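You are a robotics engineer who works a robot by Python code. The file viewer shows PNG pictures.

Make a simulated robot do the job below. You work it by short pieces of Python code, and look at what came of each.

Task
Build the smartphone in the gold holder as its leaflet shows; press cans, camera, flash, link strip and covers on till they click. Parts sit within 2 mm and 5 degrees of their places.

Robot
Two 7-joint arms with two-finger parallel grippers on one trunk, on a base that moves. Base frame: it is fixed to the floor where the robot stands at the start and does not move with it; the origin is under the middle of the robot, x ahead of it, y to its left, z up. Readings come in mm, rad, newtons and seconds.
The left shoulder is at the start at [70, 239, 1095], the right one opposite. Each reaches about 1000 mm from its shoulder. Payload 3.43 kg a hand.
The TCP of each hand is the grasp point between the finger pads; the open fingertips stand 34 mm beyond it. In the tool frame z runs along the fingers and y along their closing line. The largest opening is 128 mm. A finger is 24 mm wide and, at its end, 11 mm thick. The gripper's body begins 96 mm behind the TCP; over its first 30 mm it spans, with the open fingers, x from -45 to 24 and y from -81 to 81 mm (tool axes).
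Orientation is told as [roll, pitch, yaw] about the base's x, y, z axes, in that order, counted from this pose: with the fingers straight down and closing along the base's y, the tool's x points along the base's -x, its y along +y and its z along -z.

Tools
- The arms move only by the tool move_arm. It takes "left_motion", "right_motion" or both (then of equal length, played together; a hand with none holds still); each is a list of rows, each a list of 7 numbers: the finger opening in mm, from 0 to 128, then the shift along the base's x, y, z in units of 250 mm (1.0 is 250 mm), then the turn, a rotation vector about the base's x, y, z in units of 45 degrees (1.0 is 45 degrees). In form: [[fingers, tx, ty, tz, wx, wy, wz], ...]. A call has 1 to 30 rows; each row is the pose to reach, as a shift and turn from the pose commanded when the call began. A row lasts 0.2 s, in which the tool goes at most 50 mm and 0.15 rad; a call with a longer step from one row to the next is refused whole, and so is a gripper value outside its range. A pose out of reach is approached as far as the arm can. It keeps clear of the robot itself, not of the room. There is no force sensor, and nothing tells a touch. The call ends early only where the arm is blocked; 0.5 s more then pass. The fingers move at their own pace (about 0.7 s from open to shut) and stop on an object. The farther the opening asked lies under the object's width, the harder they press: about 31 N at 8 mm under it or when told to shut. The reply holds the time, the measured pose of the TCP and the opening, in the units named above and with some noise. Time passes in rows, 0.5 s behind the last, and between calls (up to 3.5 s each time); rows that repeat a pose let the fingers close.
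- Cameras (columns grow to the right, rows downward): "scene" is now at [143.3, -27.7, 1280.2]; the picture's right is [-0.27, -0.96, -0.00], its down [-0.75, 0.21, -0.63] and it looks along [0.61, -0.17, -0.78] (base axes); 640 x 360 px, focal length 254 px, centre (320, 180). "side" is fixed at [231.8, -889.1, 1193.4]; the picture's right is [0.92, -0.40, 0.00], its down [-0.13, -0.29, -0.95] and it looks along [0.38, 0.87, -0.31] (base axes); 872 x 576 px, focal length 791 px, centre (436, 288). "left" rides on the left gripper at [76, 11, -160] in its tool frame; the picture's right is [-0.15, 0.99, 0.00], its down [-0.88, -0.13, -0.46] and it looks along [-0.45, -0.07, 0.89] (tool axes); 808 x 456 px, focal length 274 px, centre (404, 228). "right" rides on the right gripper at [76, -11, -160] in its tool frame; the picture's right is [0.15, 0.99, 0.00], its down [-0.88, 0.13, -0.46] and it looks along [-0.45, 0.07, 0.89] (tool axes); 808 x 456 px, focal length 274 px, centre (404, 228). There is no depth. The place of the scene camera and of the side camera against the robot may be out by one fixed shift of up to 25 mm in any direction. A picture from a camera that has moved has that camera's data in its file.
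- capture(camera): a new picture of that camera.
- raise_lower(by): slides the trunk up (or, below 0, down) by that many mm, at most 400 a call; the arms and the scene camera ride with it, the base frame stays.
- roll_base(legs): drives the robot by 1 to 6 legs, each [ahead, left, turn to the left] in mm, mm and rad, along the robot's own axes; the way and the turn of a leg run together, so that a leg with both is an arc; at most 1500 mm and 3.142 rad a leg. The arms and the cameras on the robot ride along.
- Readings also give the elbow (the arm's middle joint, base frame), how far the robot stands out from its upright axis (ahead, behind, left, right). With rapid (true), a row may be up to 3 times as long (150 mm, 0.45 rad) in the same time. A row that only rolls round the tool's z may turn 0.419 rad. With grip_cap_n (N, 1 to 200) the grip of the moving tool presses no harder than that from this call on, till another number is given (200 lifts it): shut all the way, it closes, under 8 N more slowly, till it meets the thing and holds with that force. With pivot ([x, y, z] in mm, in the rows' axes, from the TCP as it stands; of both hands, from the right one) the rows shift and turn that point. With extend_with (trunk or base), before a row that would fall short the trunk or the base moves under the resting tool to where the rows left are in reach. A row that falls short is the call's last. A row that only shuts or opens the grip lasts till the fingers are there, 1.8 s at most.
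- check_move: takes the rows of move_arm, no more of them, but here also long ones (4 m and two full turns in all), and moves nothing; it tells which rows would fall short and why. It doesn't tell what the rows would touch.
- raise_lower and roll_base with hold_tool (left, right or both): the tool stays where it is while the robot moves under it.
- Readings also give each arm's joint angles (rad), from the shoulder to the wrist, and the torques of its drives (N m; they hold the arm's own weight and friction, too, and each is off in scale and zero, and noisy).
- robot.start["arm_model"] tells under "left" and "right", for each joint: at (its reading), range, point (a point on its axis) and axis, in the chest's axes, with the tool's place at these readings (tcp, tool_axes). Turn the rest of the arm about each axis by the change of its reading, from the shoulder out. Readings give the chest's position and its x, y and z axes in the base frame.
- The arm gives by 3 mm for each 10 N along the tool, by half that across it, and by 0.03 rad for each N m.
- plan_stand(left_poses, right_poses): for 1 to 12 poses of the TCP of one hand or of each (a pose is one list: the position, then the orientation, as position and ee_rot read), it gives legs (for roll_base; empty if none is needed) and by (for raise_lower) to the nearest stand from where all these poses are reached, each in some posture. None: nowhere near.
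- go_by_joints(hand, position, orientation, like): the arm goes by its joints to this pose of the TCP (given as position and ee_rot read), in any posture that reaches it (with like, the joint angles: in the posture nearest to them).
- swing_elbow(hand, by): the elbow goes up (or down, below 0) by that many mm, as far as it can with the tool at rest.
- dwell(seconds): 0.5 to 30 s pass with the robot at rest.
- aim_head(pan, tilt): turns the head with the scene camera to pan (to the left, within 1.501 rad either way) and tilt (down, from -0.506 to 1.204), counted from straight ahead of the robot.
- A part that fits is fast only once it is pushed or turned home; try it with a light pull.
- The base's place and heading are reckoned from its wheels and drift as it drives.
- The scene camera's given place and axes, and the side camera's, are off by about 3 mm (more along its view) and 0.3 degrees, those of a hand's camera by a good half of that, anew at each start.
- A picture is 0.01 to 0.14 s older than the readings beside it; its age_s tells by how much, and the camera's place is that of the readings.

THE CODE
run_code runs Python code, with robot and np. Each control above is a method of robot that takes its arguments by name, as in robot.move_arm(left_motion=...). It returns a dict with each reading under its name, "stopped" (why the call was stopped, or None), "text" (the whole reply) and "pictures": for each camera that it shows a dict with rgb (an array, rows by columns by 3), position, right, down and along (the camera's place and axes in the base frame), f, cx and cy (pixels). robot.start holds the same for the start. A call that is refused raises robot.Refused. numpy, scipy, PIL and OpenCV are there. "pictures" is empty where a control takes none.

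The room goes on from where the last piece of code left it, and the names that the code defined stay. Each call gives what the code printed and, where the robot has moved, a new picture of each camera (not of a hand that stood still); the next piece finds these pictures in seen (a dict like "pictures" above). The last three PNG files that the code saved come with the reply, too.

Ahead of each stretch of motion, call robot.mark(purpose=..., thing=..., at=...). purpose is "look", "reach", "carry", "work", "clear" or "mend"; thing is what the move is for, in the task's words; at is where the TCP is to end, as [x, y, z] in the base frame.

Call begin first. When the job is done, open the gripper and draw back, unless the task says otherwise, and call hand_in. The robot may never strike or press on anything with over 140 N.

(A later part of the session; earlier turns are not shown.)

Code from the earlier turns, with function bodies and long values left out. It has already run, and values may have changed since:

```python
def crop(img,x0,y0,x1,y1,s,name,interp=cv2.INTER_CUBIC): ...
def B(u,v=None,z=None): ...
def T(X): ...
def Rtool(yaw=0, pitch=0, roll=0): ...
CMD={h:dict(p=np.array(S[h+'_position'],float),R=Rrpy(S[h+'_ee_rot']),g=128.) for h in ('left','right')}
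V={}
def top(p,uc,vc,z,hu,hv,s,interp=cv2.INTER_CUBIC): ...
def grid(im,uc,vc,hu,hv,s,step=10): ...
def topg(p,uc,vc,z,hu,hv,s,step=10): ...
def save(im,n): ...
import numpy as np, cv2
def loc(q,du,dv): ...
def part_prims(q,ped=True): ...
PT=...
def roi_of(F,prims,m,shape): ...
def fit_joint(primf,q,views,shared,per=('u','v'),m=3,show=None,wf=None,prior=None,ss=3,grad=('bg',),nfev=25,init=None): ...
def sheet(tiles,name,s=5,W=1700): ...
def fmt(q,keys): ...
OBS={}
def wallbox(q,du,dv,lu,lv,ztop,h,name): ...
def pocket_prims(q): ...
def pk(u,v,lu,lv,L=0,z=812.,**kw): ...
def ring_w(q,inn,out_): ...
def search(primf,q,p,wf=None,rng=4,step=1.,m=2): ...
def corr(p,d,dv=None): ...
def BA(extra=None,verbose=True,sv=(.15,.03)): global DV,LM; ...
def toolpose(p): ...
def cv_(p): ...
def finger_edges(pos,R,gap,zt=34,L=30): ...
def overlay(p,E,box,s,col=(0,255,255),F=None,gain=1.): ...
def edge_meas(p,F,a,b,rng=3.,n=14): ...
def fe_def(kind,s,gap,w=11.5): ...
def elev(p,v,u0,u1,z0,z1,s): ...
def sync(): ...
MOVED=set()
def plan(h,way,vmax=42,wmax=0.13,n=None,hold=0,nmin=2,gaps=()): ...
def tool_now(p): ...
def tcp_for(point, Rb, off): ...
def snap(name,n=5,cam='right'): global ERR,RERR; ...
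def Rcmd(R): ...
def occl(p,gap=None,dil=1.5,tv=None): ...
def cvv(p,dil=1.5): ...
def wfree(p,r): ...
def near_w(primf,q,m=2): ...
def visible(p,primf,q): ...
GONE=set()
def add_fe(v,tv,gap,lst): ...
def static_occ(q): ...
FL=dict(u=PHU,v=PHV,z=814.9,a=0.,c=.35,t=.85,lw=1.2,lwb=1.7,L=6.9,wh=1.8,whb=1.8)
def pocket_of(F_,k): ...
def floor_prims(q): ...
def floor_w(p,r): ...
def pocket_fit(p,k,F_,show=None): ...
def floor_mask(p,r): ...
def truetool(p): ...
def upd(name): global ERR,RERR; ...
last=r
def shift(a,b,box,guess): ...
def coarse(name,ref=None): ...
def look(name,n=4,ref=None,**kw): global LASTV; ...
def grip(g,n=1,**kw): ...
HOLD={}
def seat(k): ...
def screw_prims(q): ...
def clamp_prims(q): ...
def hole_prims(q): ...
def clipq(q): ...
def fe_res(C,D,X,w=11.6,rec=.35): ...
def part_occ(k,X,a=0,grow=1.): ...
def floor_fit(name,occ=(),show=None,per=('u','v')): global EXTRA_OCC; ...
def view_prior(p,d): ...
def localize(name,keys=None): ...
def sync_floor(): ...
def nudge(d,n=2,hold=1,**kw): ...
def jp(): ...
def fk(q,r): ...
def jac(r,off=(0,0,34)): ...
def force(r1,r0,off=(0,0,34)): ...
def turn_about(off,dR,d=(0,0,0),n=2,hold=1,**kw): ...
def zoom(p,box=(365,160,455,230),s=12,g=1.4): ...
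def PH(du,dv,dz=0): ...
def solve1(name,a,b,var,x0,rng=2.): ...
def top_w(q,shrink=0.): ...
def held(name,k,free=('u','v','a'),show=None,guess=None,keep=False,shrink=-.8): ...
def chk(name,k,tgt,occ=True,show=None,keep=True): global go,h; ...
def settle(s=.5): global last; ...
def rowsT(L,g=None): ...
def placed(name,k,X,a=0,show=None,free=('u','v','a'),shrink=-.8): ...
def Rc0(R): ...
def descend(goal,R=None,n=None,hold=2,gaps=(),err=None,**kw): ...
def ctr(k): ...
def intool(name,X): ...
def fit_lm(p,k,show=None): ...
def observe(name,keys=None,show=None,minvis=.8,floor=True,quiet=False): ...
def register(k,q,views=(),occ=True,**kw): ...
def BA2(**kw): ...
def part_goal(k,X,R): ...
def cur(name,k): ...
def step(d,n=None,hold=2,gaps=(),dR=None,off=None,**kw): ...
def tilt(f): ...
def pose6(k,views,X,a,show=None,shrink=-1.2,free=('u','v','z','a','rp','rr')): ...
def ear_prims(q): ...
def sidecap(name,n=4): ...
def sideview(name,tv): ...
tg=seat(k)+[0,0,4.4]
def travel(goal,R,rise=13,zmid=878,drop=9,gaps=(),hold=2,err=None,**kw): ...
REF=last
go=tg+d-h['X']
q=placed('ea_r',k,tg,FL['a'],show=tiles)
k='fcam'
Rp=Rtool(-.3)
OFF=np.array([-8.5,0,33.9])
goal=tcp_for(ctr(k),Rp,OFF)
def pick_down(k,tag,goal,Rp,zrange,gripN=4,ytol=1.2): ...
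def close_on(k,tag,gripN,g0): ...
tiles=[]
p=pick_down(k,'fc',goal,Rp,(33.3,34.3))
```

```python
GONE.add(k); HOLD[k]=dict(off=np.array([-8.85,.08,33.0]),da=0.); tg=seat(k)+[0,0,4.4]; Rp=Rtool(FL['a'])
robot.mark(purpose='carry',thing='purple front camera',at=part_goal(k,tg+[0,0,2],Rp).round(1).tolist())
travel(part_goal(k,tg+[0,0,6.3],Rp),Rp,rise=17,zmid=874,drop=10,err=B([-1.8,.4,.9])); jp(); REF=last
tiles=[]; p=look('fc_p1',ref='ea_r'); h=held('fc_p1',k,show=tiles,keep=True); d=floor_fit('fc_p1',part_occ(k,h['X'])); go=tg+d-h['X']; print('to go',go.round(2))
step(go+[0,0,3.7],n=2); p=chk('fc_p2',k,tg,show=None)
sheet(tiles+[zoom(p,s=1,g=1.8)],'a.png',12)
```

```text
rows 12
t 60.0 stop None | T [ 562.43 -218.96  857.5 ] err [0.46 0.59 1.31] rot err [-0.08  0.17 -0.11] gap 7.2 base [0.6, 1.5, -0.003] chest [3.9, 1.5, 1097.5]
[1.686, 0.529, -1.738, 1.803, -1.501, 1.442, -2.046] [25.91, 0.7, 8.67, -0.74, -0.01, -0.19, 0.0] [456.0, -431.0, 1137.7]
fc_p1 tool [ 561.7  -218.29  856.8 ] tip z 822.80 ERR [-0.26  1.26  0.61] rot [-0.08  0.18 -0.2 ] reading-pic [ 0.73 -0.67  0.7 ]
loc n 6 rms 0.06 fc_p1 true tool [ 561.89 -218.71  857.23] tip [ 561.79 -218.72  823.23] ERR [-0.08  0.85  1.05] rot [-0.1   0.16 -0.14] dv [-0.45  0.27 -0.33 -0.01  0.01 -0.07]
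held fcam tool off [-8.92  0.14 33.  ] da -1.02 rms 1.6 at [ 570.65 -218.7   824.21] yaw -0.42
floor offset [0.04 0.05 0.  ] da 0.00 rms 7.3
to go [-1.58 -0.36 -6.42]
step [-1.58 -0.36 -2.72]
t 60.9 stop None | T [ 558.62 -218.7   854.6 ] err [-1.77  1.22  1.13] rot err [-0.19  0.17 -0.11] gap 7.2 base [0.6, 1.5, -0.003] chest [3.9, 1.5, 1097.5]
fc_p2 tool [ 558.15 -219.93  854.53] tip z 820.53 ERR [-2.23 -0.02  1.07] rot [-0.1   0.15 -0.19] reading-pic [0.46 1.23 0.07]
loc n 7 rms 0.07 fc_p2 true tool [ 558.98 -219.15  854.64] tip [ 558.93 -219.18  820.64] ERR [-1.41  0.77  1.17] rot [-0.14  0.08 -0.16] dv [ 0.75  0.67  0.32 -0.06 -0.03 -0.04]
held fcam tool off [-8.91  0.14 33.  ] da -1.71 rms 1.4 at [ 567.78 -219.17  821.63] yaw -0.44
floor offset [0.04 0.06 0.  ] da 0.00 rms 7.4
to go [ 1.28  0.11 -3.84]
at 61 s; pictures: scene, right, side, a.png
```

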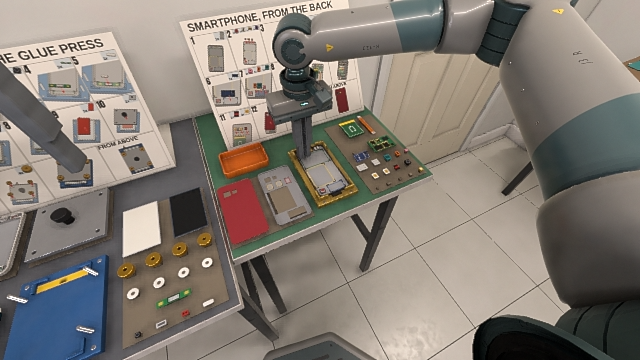

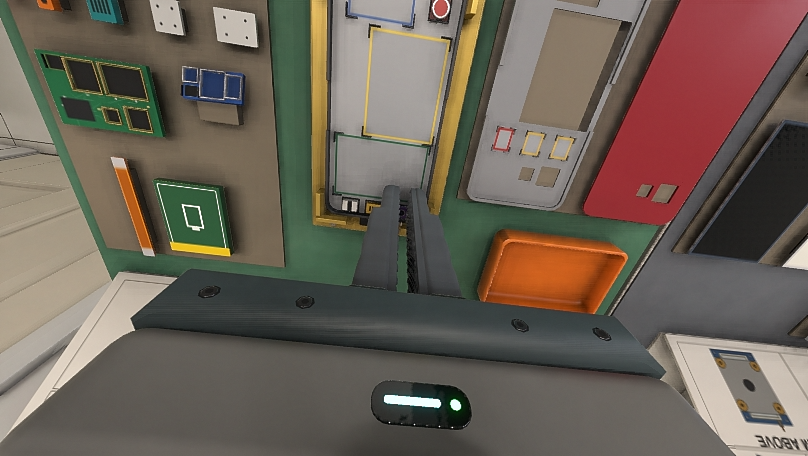

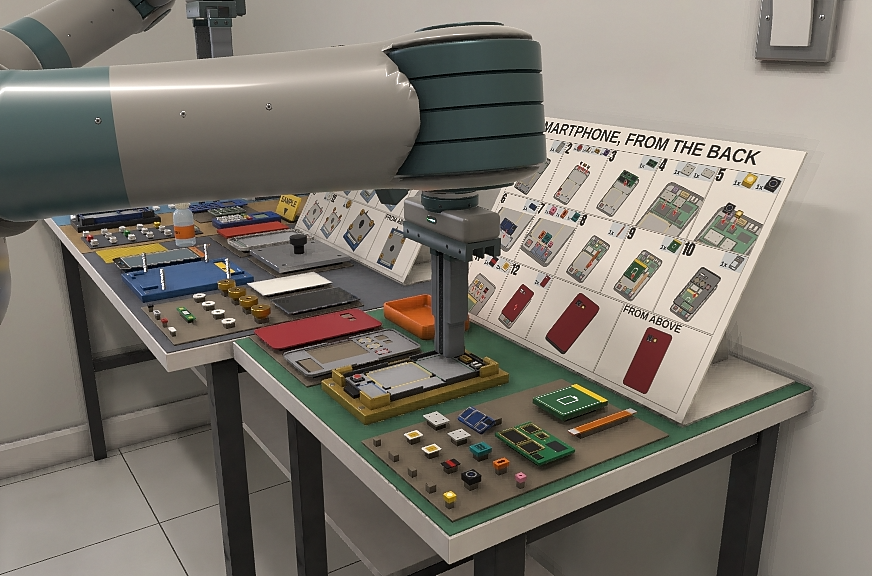

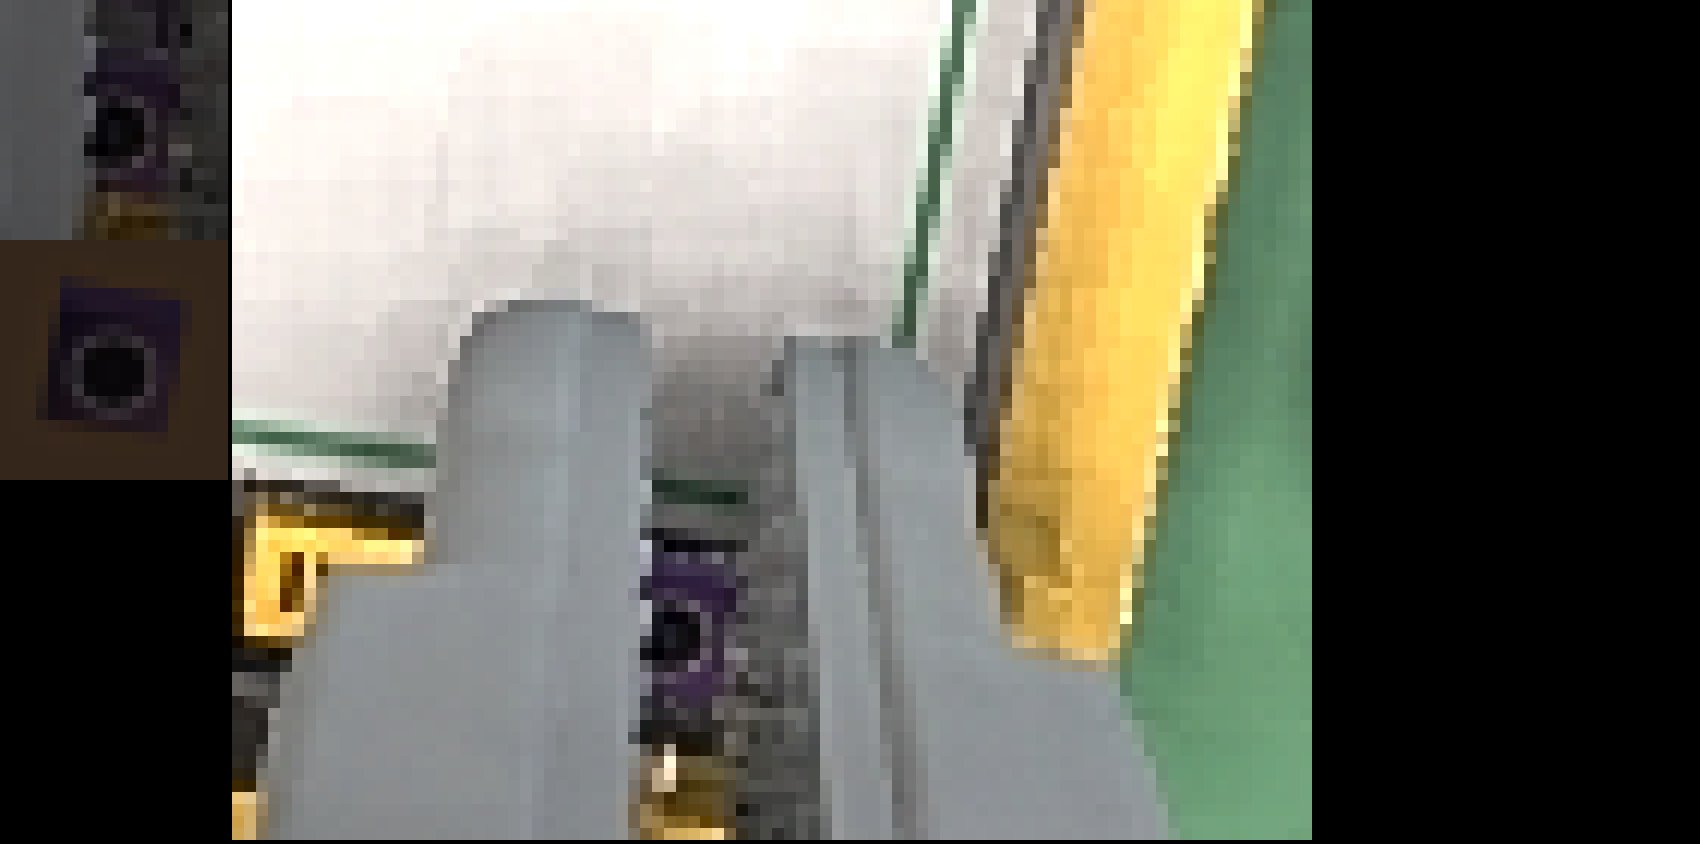

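```python
import inspect
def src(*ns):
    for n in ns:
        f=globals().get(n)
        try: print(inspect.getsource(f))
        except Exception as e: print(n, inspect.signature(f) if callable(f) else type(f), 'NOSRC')
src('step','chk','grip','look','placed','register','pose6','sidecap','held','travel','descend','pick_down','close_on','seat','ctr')
```

```text
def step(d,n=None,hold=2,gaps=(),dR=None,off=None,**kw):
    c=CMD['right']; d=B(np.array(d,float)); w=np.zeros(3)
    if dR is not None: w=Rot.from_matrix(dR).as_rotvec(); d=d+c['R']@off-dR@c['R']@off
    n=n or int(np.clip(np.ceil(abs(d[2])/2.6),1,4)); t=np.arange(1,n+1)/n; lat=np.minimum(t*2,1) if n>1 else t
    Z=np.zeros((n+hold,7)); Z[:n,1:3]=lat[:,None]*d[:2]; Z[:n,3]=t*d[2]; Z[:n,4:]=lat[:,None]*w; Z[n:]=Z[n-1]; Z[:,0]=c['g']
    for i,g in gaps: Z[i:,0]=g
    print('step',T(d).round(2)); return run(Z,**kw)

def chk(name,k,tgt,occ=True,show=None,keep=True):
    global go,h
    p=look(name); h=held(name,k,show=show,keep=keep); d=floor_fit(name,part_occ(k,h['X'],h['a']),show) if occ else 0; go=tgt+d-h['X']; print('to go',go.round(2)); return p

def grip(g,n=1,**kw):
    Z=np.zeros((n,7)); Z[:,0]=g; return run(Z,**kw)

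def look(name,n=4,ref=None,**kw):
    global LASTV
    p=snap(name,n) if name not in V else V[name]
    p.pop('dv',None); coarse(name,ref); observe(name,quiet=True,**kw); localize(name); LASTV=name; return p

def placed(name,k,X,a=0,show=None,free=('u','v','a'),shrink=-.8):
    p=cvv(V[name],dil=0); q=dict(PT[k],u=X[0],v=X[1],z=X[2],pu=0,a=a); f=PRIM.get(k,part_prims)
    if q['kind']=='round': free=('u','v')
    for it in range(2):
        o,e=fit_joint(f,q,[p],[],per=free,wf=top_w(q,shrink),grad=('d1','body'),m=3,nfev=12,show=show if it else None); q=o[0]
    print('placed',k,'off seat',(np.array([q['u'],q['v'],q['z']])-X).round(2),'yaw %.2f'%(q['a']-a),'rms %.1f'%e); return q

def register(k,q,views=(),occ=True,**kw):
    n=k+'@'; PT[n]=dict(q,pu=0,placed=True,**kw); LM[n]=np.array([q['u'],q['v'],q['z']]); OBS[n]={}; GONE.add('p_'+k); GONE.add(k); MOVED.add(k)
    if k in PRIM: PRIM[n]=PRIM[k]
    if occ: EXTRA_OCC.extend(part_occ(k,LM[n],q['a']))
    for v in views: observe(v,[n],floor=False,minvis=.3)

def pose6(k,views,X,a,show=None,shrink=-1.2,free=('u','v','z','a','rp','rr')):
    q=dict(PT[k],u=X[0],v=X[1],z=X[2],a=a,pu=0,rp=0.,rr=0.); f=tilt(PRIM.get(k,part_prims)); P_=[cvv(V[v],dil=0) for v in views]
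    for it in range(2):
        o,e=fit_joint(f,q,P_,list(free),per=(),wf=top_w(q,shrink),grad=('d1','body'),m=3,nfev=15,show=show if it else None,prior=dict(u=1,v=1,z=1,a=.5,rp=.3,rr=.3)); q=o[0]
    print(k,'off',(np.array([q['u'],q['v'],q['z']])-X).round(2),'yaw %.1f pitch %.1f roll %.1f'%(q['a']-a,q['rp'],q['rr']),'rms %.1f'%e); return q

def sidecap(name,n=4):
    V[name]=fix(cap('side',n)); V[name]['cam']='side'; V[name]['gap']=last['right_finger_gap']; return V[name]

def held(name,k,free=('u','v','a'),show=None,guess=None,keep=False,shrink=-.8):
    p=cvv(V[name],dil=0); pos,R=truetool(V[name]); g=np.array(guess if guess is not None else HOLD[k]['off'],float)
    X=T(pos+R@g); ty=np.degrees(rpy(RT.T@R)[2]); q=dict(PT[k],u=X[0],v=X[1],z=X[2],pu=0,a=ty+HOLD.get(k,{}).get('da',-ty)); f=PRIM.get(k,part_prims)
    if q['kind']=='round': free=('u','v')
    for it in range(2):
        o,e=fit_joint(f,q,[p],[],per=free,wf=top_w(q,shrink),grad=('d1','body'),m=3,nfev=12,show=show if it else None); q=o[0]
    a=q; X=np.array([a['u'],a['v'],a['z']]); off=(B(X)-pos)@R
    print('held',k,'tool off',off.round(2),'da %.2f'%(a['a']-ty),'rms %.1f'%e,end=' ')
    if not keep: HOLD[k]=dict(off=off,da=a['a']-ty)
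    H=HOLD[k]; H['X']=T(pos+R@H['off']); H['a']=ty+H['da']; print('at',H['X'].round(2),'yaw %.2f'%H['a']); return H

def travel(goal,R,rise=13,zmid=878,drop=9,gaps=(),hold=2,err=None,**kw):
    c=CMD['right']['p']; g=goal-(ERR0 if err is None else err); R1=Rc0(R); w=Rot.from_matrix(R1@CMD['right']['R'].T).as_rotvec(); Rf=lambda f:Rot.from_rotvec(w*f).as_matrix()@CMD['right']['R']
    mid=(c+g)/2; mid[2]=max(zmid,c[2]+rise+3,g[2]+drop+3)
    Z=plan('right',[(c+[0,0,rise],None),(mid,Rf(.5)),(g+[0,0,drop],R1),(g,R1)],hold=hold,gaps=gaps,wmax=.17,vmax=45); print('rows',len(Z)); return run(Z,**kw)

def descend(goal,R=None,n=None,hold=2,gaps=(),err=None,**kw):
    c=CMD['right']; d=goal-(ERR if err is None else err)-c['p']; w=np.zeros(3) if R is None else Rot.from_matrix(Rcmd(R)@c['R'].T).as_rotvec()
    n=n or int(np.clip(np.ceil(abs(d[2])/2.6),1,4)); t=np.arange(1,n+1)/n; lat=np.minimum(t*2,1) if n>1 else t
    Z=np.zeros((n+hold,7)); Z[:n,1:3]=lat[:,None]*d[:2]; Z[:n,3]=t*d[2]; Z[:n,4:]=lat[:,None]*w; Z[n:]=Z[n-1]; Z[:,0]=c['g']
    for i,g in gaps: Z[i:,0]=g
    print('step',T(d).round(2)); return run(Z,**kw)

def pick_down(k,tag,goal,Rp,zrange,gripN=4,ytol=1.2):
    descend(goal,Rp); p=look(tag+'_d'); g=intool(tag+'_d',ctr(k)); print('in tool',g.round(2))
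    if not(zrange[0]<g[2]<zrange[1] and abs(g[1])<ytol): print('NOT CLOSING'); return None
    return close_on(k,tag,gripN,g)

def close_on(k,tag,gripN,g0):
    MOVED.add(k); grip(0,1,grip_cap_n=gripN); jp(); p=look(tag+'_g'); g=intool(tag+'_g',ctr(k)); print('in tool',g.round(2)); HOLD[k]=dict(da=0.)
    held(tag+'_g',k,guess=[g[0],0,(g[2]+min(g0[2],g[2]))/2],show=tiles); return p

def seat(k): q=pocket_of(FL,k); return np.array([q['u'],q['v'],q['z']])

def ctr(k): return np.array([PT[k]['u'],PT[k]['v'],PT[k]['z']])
at 61 s; pictures: none, as the robot has not moved
```

```python
print(CMD['right']['g'],k,tg)
step([1.2,0.1,-1.8],n=1); tiles=[]; p=chk('fc_p3',k,tg,show=tiles); jp()
save(zoom(p,(365,150,455,230),10),'a.png')
```

```text
0.0 fcam [ 569.01804741 -219.1160575   817.78700164]
step [ 1.2  0.1 -1.8]
t 61.7 stop None | T [ 559.71 -219.4   852.6 ] err [-1.87  0.42  0.93] rot err [-0.19  0.17 -0.11] gap 7.2 base [0.6, 1.5, -0.003] chest [3.9, 1.5, 1097.6]
fc_p3 tool [ 561.34 -218.99  852.54] tip z 818.54 ERR [-0.24  0.82  0.87] rot [-0.01  0.16 -0.1 ] reading-pic [-1.63 -0.4   0.06]
loc n 6 rms 0.05 fc_p3 true tool [ 560.34 -219.43  852.71] tip [ 560.22 -219.43  818.71] ERR [-1.24  0.38  1.04] rot [-0.08  0.2  -0.12] dv [-0.09 -0.73 -0.63  0.04 -0.07 -0.01]
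held fcam tool off [-8.91  0.14 33.  ] da -1.77 rms 1.5 at [ 569.08 -219.41  819.68] yaw -0.40
floor offset [0.06 0.05 0.  ] da 0.00 rms 7.2
to go [-0.    0.34 -1.89]
[1.679, 0.531, -1.742, 1.808, -1.508, 1.436, -2.042] [25.55, 0.03, 9.37, -0.94, -0.01, -0.24, 0.04] [452.0, -431.1, 1134.1]
at 62 s; pictures: scene, side, a.png
```

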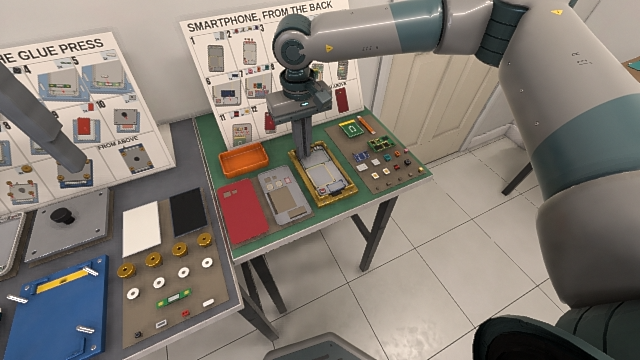

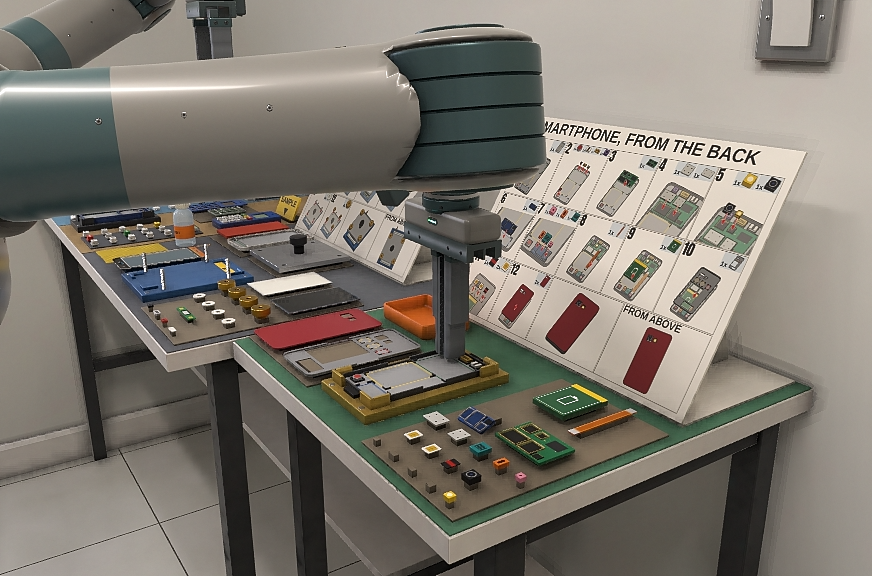

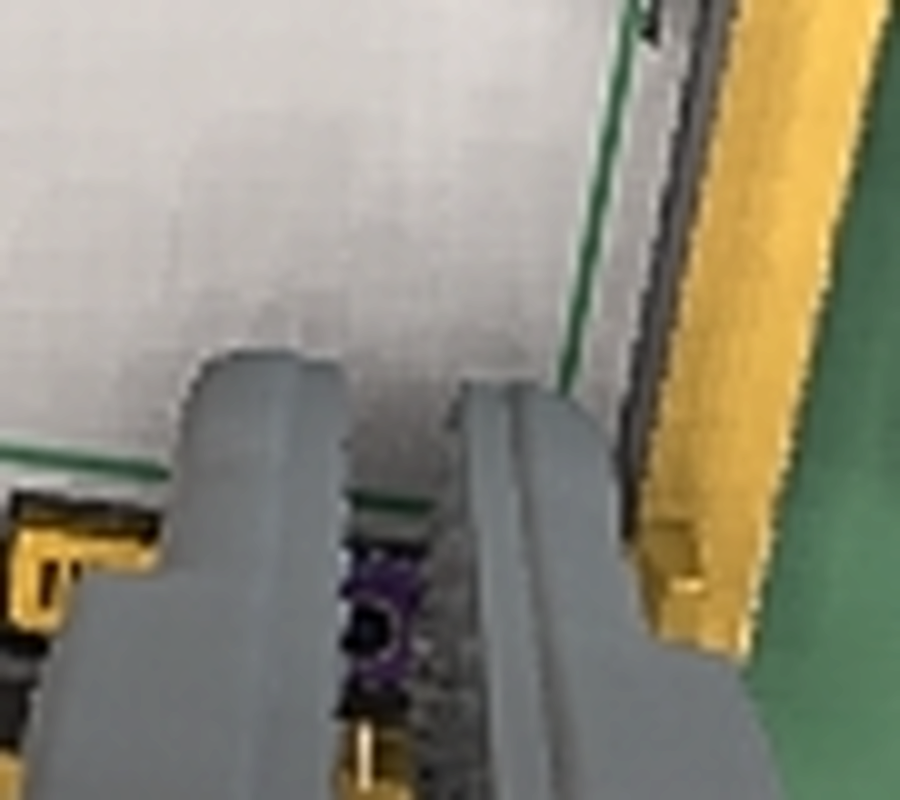

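```python
robot.mark(purpose='clear',thing='front camera',at=B(np.array([560.3,-219.4,852.7])).tolist())
grip(12,1); p=look('fc_r'); tiles=[]; q=placed('fc_r',k,tg,FL['a'],show=tiles); q6=pose6(k,['fc_r'],tg,FL['a'],free=('u','v','a','rp','rr'))
print(PT['fcam'])
sheet([zoom(V['fc_p3'],(385,190,435,230),1),zoom(p,(385,190,435,230),1)]+tiles,'a.png',14)
```

```text
t 62.2 stop None | T [ 559.83 -219.32  852.7 ] err [-1.75  0.5   1.03] rot err [-0.19  0.23 -0.11] gap 11.9 base [0.6, 1.5, -0.003] chest [3.9, 1.3, 1097.6]
fc_r tool [ 561.48 -218.84  852.72] tip z 818.72 ERR [-0.1   0.98  1.05] rot [-0.07  0.24 -0.1 ] reading-pic [-1.65 -0.48 -0.02]
loc n 6 rms 0.06 fc_r true tool [ 560.47 -219.34  852.9 ] tip [ 560.31 -219.38  818.9 ] ERR [-1.11  0.48  1.24] rot [-0.15  0.26 -0.11] dv [-0.14 -0.78 -0.65  0.03 -0.07 -0.02]
placed fcam off seat [0.4 0.3 0. ] yaw 1.05 rms 3.0
fcam off [0.4 0.3 0. ] yaw 0.0 pitch -3.7 roll 0.7 rms 3.1
{'kind': 'box', 'u': np.float64(396.42593129831204), 'v': np.float64(-334.6026187076784), 'z': np.float64(813.6872140161396), 'a': -0.3, 'lu': 8.0, 'lv': 8.0, 'h': 4.4, 'dec': 'lens', 'd1': np.float64(5.826614850680134), 'd2': np.float64(4.638853544414894), 'pu': np.float64(5.663959040435632), 'pv': np.float64(5.402698656258265), 'ph': np.float64(7.049429959494296)}
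at 62 s; pictures: scene, right, side, a.png
```

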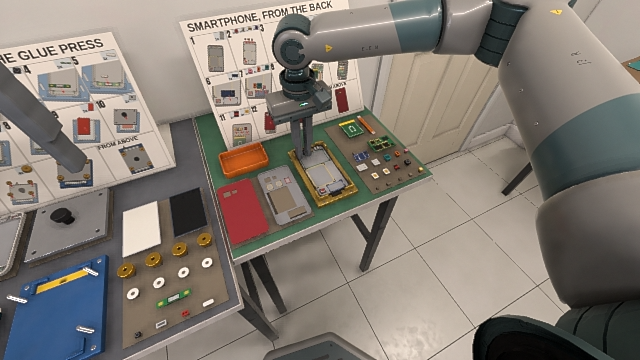

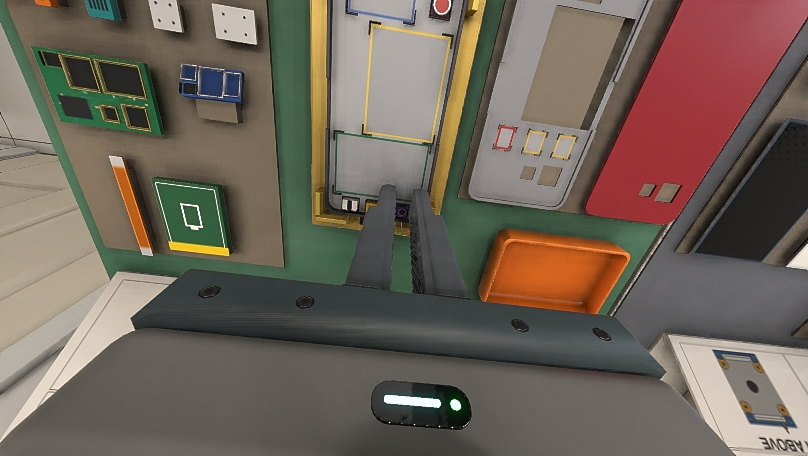

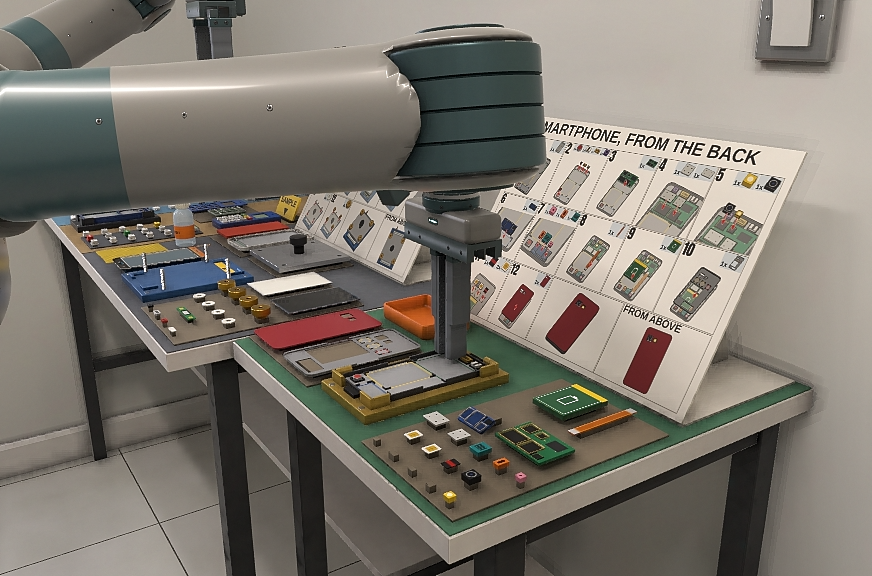

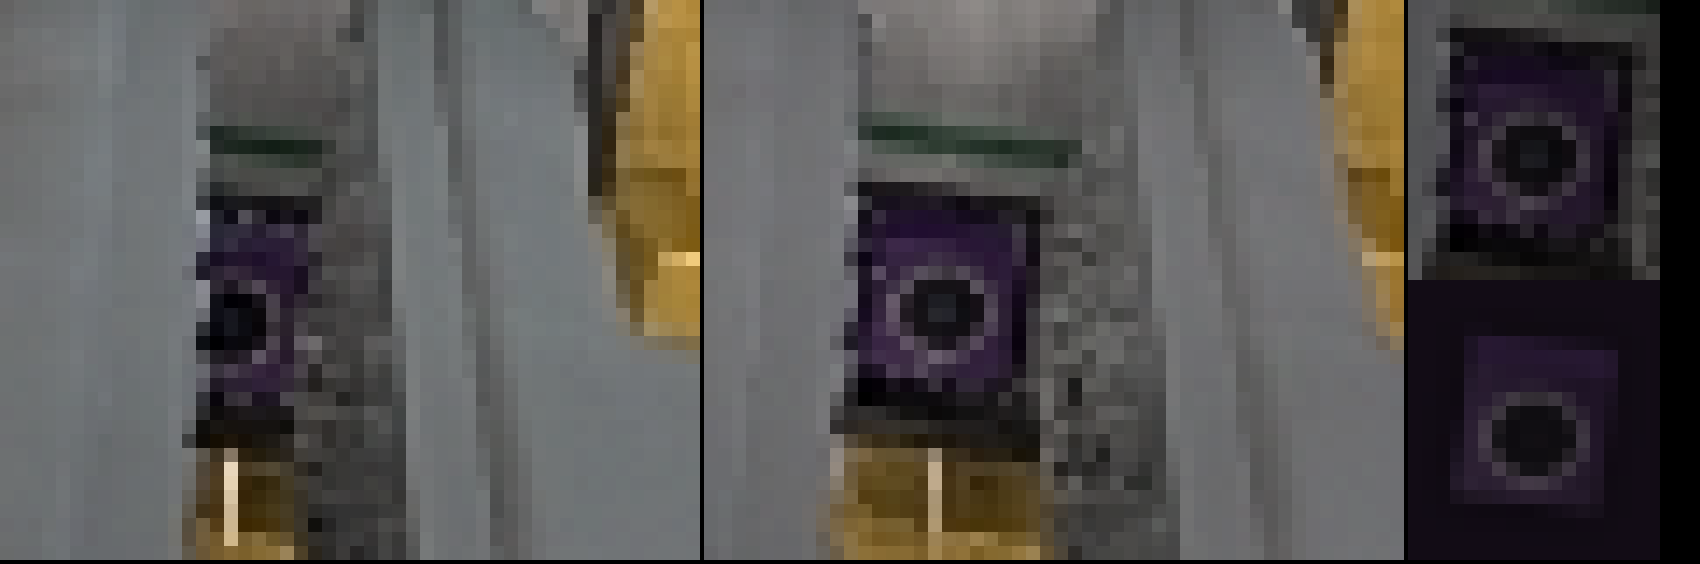

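```python
register('fcam',q,['fc_r'])
print([ (n,v['cam'],T(np.asarray(v['position'])).round(0).tolist()) for n,v in V.items()])
ims=[topg(cvv(V[n]),514.8,-425.3,812.5,32,42,9) for n in ['fc_r','ea_h','mo_h','fc_h']]
save(np.vstack([np.hstack(ims[:2]),np.hstack(ims[2:])]),'a.png')
```

```text
{'fcam@': (0.0, 0.0)}
[('ph0', 'right', [456.0, -252.0, 1035.0]), ('r0', 'right', [256.0, -501.0, 1260.0]), ('l0', 'left', [425.0, -134.0, 1272.0]), ('side0', 'side', [72.0, -928.0, 1182.0]), ('scene0', 'scene', [133.0, -65.0, 1268.0]), ('side1', 'side', [72.0, -928.0, 1182.0]), ('mo_h', 'right', [330.0, -406.0, 1017.0]), ('side2', 'side', [72.0, -928.0, 1182.0]), ('mo_d', 'right', [333.0, -403.0, 1008.0]), ('side3', 'side', [72.0, -928.0, 1182.0]), ('mo_d2', 'right', [333.0, -403.0, 1008.0]), ('mo_d3', 'right', [333.0, -404.0, 1006.0]), ('side4', 'side', [72.0, -928.0, 1182.0]), ('mo_g', 'right', [333.0, -406.0, 1007.0]), ('mo_p1', 'right', [375.0, -189.0, 1020.0]), ('mo_p2', 'right', [374.0, -190.0, 1013.0]), ('mo_p3', 'right', [373.0, -190.0, 1013.0]), ('side5', 'side', [72.0, -928.0, 1182.0]), ('mo_p4', 'right', [375.0, -185.0, 1011.0]), ('mo_p5', 'right', [375.0, -184.0, 1011.0]), ('mo_p6', 'right', [378.0, -184.0, 1013.0]), ('mo_p7', 'right', [378.0, -185.0, 1013.0]), ('mo_p8', 'right', [378.0, -185.0, 1013.0]), ('mo_p9', 'right', [378.0, -183.0, 1013.0]), ('mo_p10', 'right', [376.0, -184.0, 1013.0]), ('mo_p11', 'right', [379.0, -184.0, 1013.0]), ('mo_p12', 'right', [379.0, -184.0, 1013.0]), ('mo_p13', 'right', [378.0, -184.0, 1013.0]), ('mo_r', 'right', [377.0, -184.0, 1013.0]), ('se_h', 'right', [313.0, -410.0, 1014.0]), ('se_d', 'right', [312.0, -409.0, 1007.0]), ('se_g', 'right', [312.0, -409.0, 1008.0]), ('se_p1', 'right', [484.0, -271.0, 1019.0]), ('se_p2', 'right', [485.0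, -270.0, 1015.0]), ('se_p3', 'right', [485.0, -270.0, 1014.0]), ('se_p4', 'right', [484.0, -269.0, 1013.0]), ('se_r', 'right', [483.0, -269.0, 1013.0]), ('ea_h', 'right', [583.0, -257.0, 1007.0]), ('side6', 'side', [72.0, -928.0, 1182.0]), ('ea_d', 'right', [584.0, -258.0, 999.0]), ('ea_g', 'right', [582.0, -259.0, 1000.0]), ('side7', 'side', [72.0, -928.0, 1182.0]), ('ea_g2', 'right', [583.0, -258.0, 1001.0]), ('side8', 'side', [72.0, -928.0, 1182.0]), ('ea_p1', 'right', [484.0, -248.0, 1017.0]), ('ea_p2', 'right', [485.0, -250.0, 1015.0]), ('ea_p3', 'right', [484.0, -249.0, 1012.0]), ('ea_r', 'right', [484.0, -249.0, 1012.0]), ('fc_h', 'right', [312.0, -345.0, 1013.0]), ('side9', 'side', [72.0, -928.0, 1182.0]), ('fc_d', 'right', [313.0, -346.0, 1008.0]), ('fc_g', 'right', [313.0, -346.0, 1007.0]), ('fc_p1', 'right', [486.0, -229.0, 1017.0]), ('fc_p2', 'right', [483.0, -231.0, 1014.0]), ('fc_p3', 'right', [486.0, -230.0, 1012.0]), ('fc_r', 'right', [486.0, -230.0, 1013.0])]
at 62 s; pictures: a.png
```

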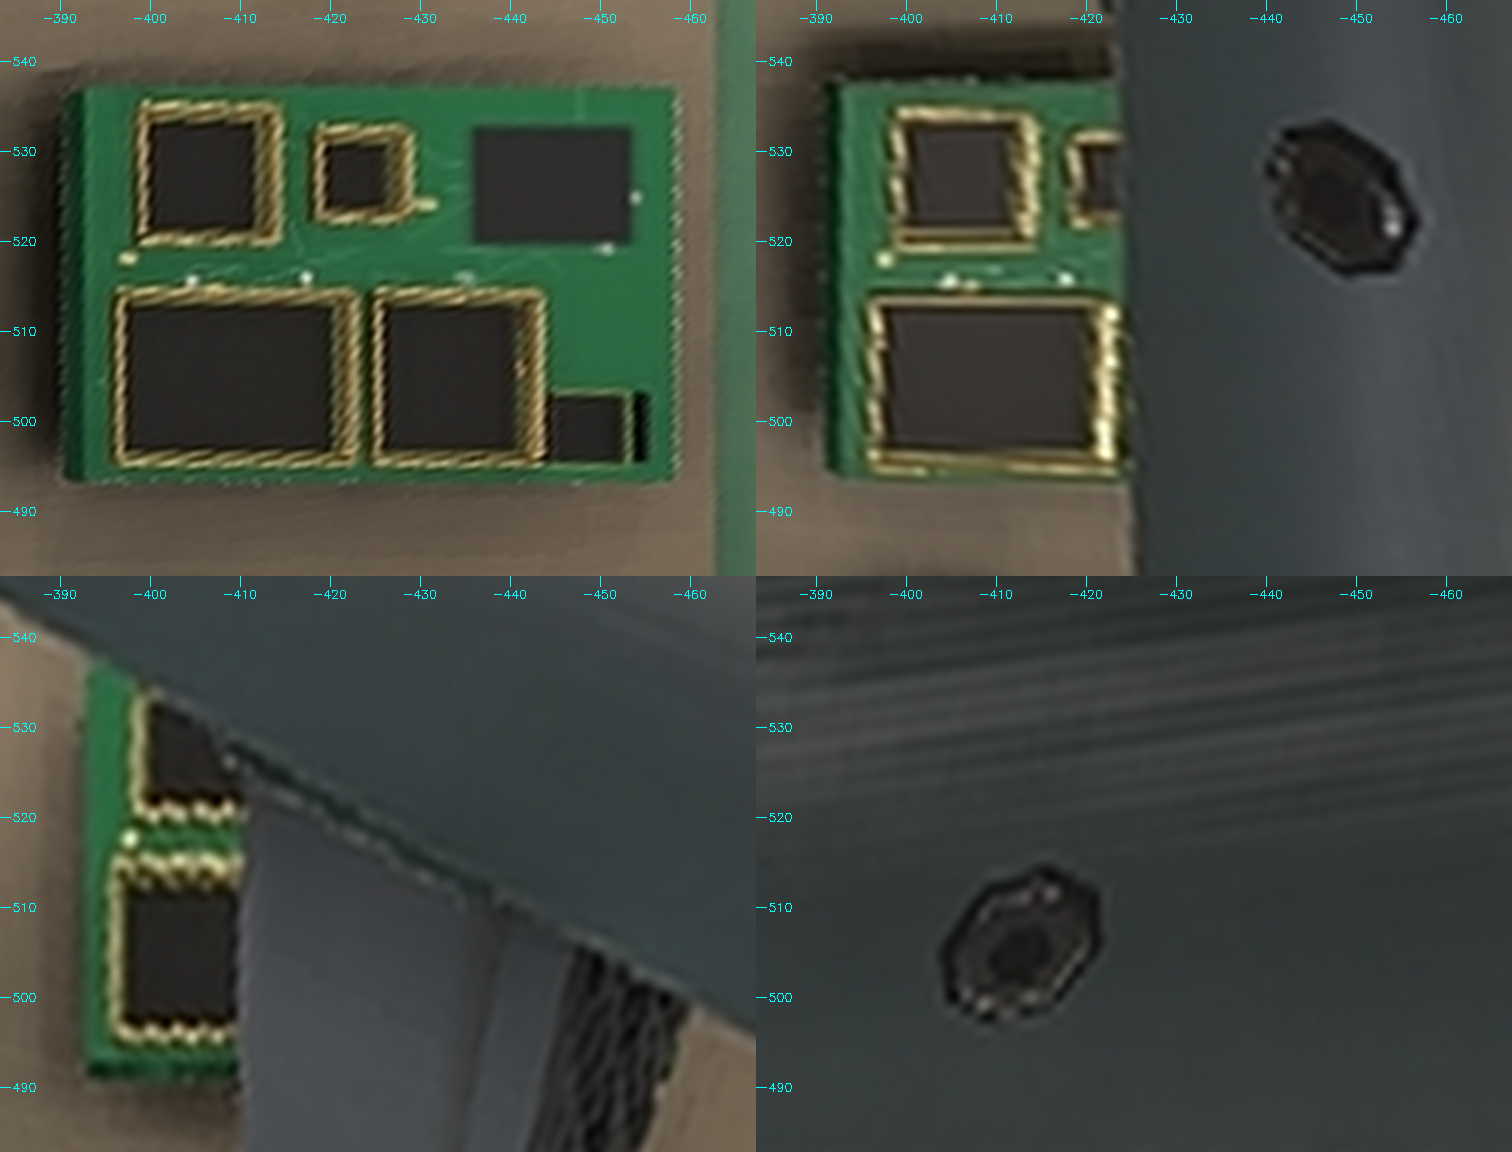

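```python
def avg_top(names,uc,vc,z,hu,hv,s):
    return np.mean([top(cvv(V[n]),uc,vc,z,hu,hv,s,cv2.INTER_LANCZOS4).astype(np.float32) for n in names],0)
G1=['se_p1','se_p2','se_p3','se_p4','se_r']; G2=['fc_p1','fc_p2','fc_p3','fc_r']; G3=['ea_h','ea_d','ea_g','ea_g2']; G4=['mo_p2','mo_p4','mo_p6','mo_p9','mo_p10','mo_p13','mo_r']
print([(n,'dv' in V[n]) for n in G1+G2+G3+G4])
ims=[grid(np.clip(avg_top(g,514.8,-425.3,812.5,27,38,11)*1.2,0,255).astype(np.uint8),514.8,-425.3,27,38,11,10) for g in [G1,G2,G3,G4]]
save(np.vstack([np.hstack(ims[:2]),np.hstack(ims[2:])]),'a.png')
crop(V['side0']['rgb'],490,415,585,475,16,'b.png')
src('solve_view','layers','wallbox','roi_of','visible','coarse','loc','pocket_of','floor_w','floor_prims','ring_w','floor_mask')
```

```text
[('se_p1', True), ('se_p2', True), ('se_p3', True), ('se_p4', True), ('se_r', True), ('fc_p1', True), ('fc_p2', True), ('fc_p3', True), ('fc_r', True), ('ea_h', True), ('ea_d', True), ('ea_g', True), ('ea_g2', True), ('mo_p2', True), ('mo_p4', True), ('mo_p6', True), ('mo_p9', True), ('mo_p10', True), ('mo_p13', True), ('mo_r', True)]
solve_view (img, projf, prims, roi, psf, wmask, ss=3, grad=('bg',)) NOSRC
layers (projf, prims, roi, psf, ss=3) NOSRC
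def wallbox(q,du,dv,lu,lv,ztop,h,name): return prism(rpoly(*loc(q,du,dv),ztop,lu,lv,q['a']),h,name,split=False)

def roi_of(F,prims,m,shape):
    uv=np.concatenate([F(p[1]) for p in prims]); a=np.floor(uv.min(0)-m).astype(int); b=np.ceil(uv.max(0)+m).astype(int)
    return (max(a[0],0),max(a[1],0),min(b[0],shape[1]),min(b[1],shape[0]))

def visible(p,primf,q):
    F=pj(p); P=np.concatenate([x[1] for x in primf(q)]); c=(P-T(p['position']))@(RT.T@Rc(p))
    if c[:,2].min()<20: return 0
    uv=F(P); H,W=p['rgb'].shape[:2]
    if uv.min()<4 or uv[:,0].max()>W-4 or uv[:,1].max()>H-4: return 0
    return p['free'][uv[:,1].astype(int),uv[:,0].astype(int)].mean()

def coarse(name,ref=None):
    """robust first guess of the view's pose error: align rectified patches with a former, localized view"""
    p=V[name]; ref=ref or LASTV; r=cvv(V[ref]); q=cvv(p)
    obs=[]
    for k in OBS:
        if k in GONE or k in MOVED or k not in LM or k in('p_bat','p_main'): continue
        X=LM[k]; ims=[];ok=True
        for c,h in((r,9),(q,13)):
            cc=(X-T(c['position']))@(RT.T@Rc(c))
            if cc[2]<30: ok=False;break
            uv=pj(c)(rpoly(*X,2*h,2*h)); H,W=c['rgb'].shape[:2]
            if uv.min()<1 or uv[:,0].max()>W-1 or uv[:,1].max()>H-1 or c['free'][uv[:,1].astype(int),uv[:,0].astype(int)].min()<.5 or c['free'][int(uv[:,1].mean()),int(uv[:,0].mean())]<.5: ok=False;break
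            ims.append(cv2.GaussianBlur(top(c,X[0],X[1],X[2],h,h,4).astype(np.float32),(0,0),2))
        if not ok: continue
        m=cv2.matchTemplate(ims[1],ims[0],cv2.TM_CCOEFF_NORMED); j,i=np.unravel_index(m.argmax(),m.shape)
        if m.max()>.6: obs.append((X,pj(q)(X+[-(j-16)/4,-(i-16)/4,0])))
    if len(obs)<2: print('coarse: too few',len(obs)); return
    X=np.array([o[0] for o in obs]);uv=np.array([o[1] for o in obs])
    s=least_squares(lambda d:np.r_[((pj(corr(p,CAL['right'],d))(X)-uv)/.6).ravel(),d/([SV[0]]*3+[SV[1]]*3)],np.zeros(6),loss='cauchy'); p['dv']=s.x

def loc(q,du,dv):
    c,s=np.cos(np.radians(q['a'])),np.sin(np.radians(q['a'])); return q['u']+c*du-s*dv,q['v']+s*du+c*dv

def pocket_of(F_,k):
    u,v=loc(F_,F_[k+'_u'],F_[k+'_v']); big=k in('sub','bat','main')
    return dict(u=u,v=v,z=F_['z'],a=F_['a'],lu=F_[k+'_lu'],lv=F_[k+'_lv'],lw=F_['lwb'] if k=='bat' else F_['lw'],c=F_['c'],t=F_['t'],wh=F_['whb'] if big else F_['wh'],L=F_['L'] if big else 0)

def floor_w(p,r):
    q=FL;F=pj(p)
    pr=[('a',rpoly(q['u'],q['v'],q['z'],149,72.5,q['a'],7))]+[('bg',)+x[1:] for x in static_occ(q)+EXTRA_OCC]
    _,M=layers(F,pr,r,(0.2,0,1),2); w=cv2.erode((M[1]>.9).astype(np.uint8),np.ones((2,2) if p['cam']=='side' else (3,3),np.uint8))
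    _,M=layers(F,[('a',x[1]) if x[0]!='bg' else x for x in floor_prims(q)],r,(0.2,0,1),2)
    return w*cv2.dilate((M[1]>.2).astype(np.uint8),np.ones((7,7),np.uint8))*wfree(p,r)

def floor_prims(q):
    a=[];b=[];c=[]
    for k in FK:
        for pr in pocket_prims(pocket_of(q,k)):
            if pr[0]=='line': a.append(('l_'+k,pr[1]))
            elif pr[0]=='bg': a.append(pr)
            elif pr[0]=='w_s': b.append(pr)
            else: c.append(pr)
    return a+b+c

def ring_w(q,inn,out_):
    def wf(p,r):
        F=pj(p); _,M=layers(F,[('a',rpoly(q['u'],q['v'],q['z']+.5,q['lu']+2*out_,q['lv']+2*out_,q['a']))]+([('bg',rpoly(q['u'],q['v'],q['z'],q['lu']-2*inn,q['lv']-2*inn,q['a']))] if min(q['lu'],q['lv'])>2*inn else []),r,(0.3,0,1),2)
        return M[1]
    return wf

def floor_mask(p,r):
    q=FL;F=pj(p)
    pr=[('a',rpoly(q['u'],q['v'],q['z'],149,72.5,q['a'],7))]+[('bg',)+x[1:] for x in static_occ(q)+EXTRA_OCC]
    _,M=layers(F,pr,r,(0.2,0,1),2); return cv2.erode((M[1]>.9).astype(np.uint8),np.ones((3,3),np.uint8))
at 62 s; pictures: a.png, b.png
```

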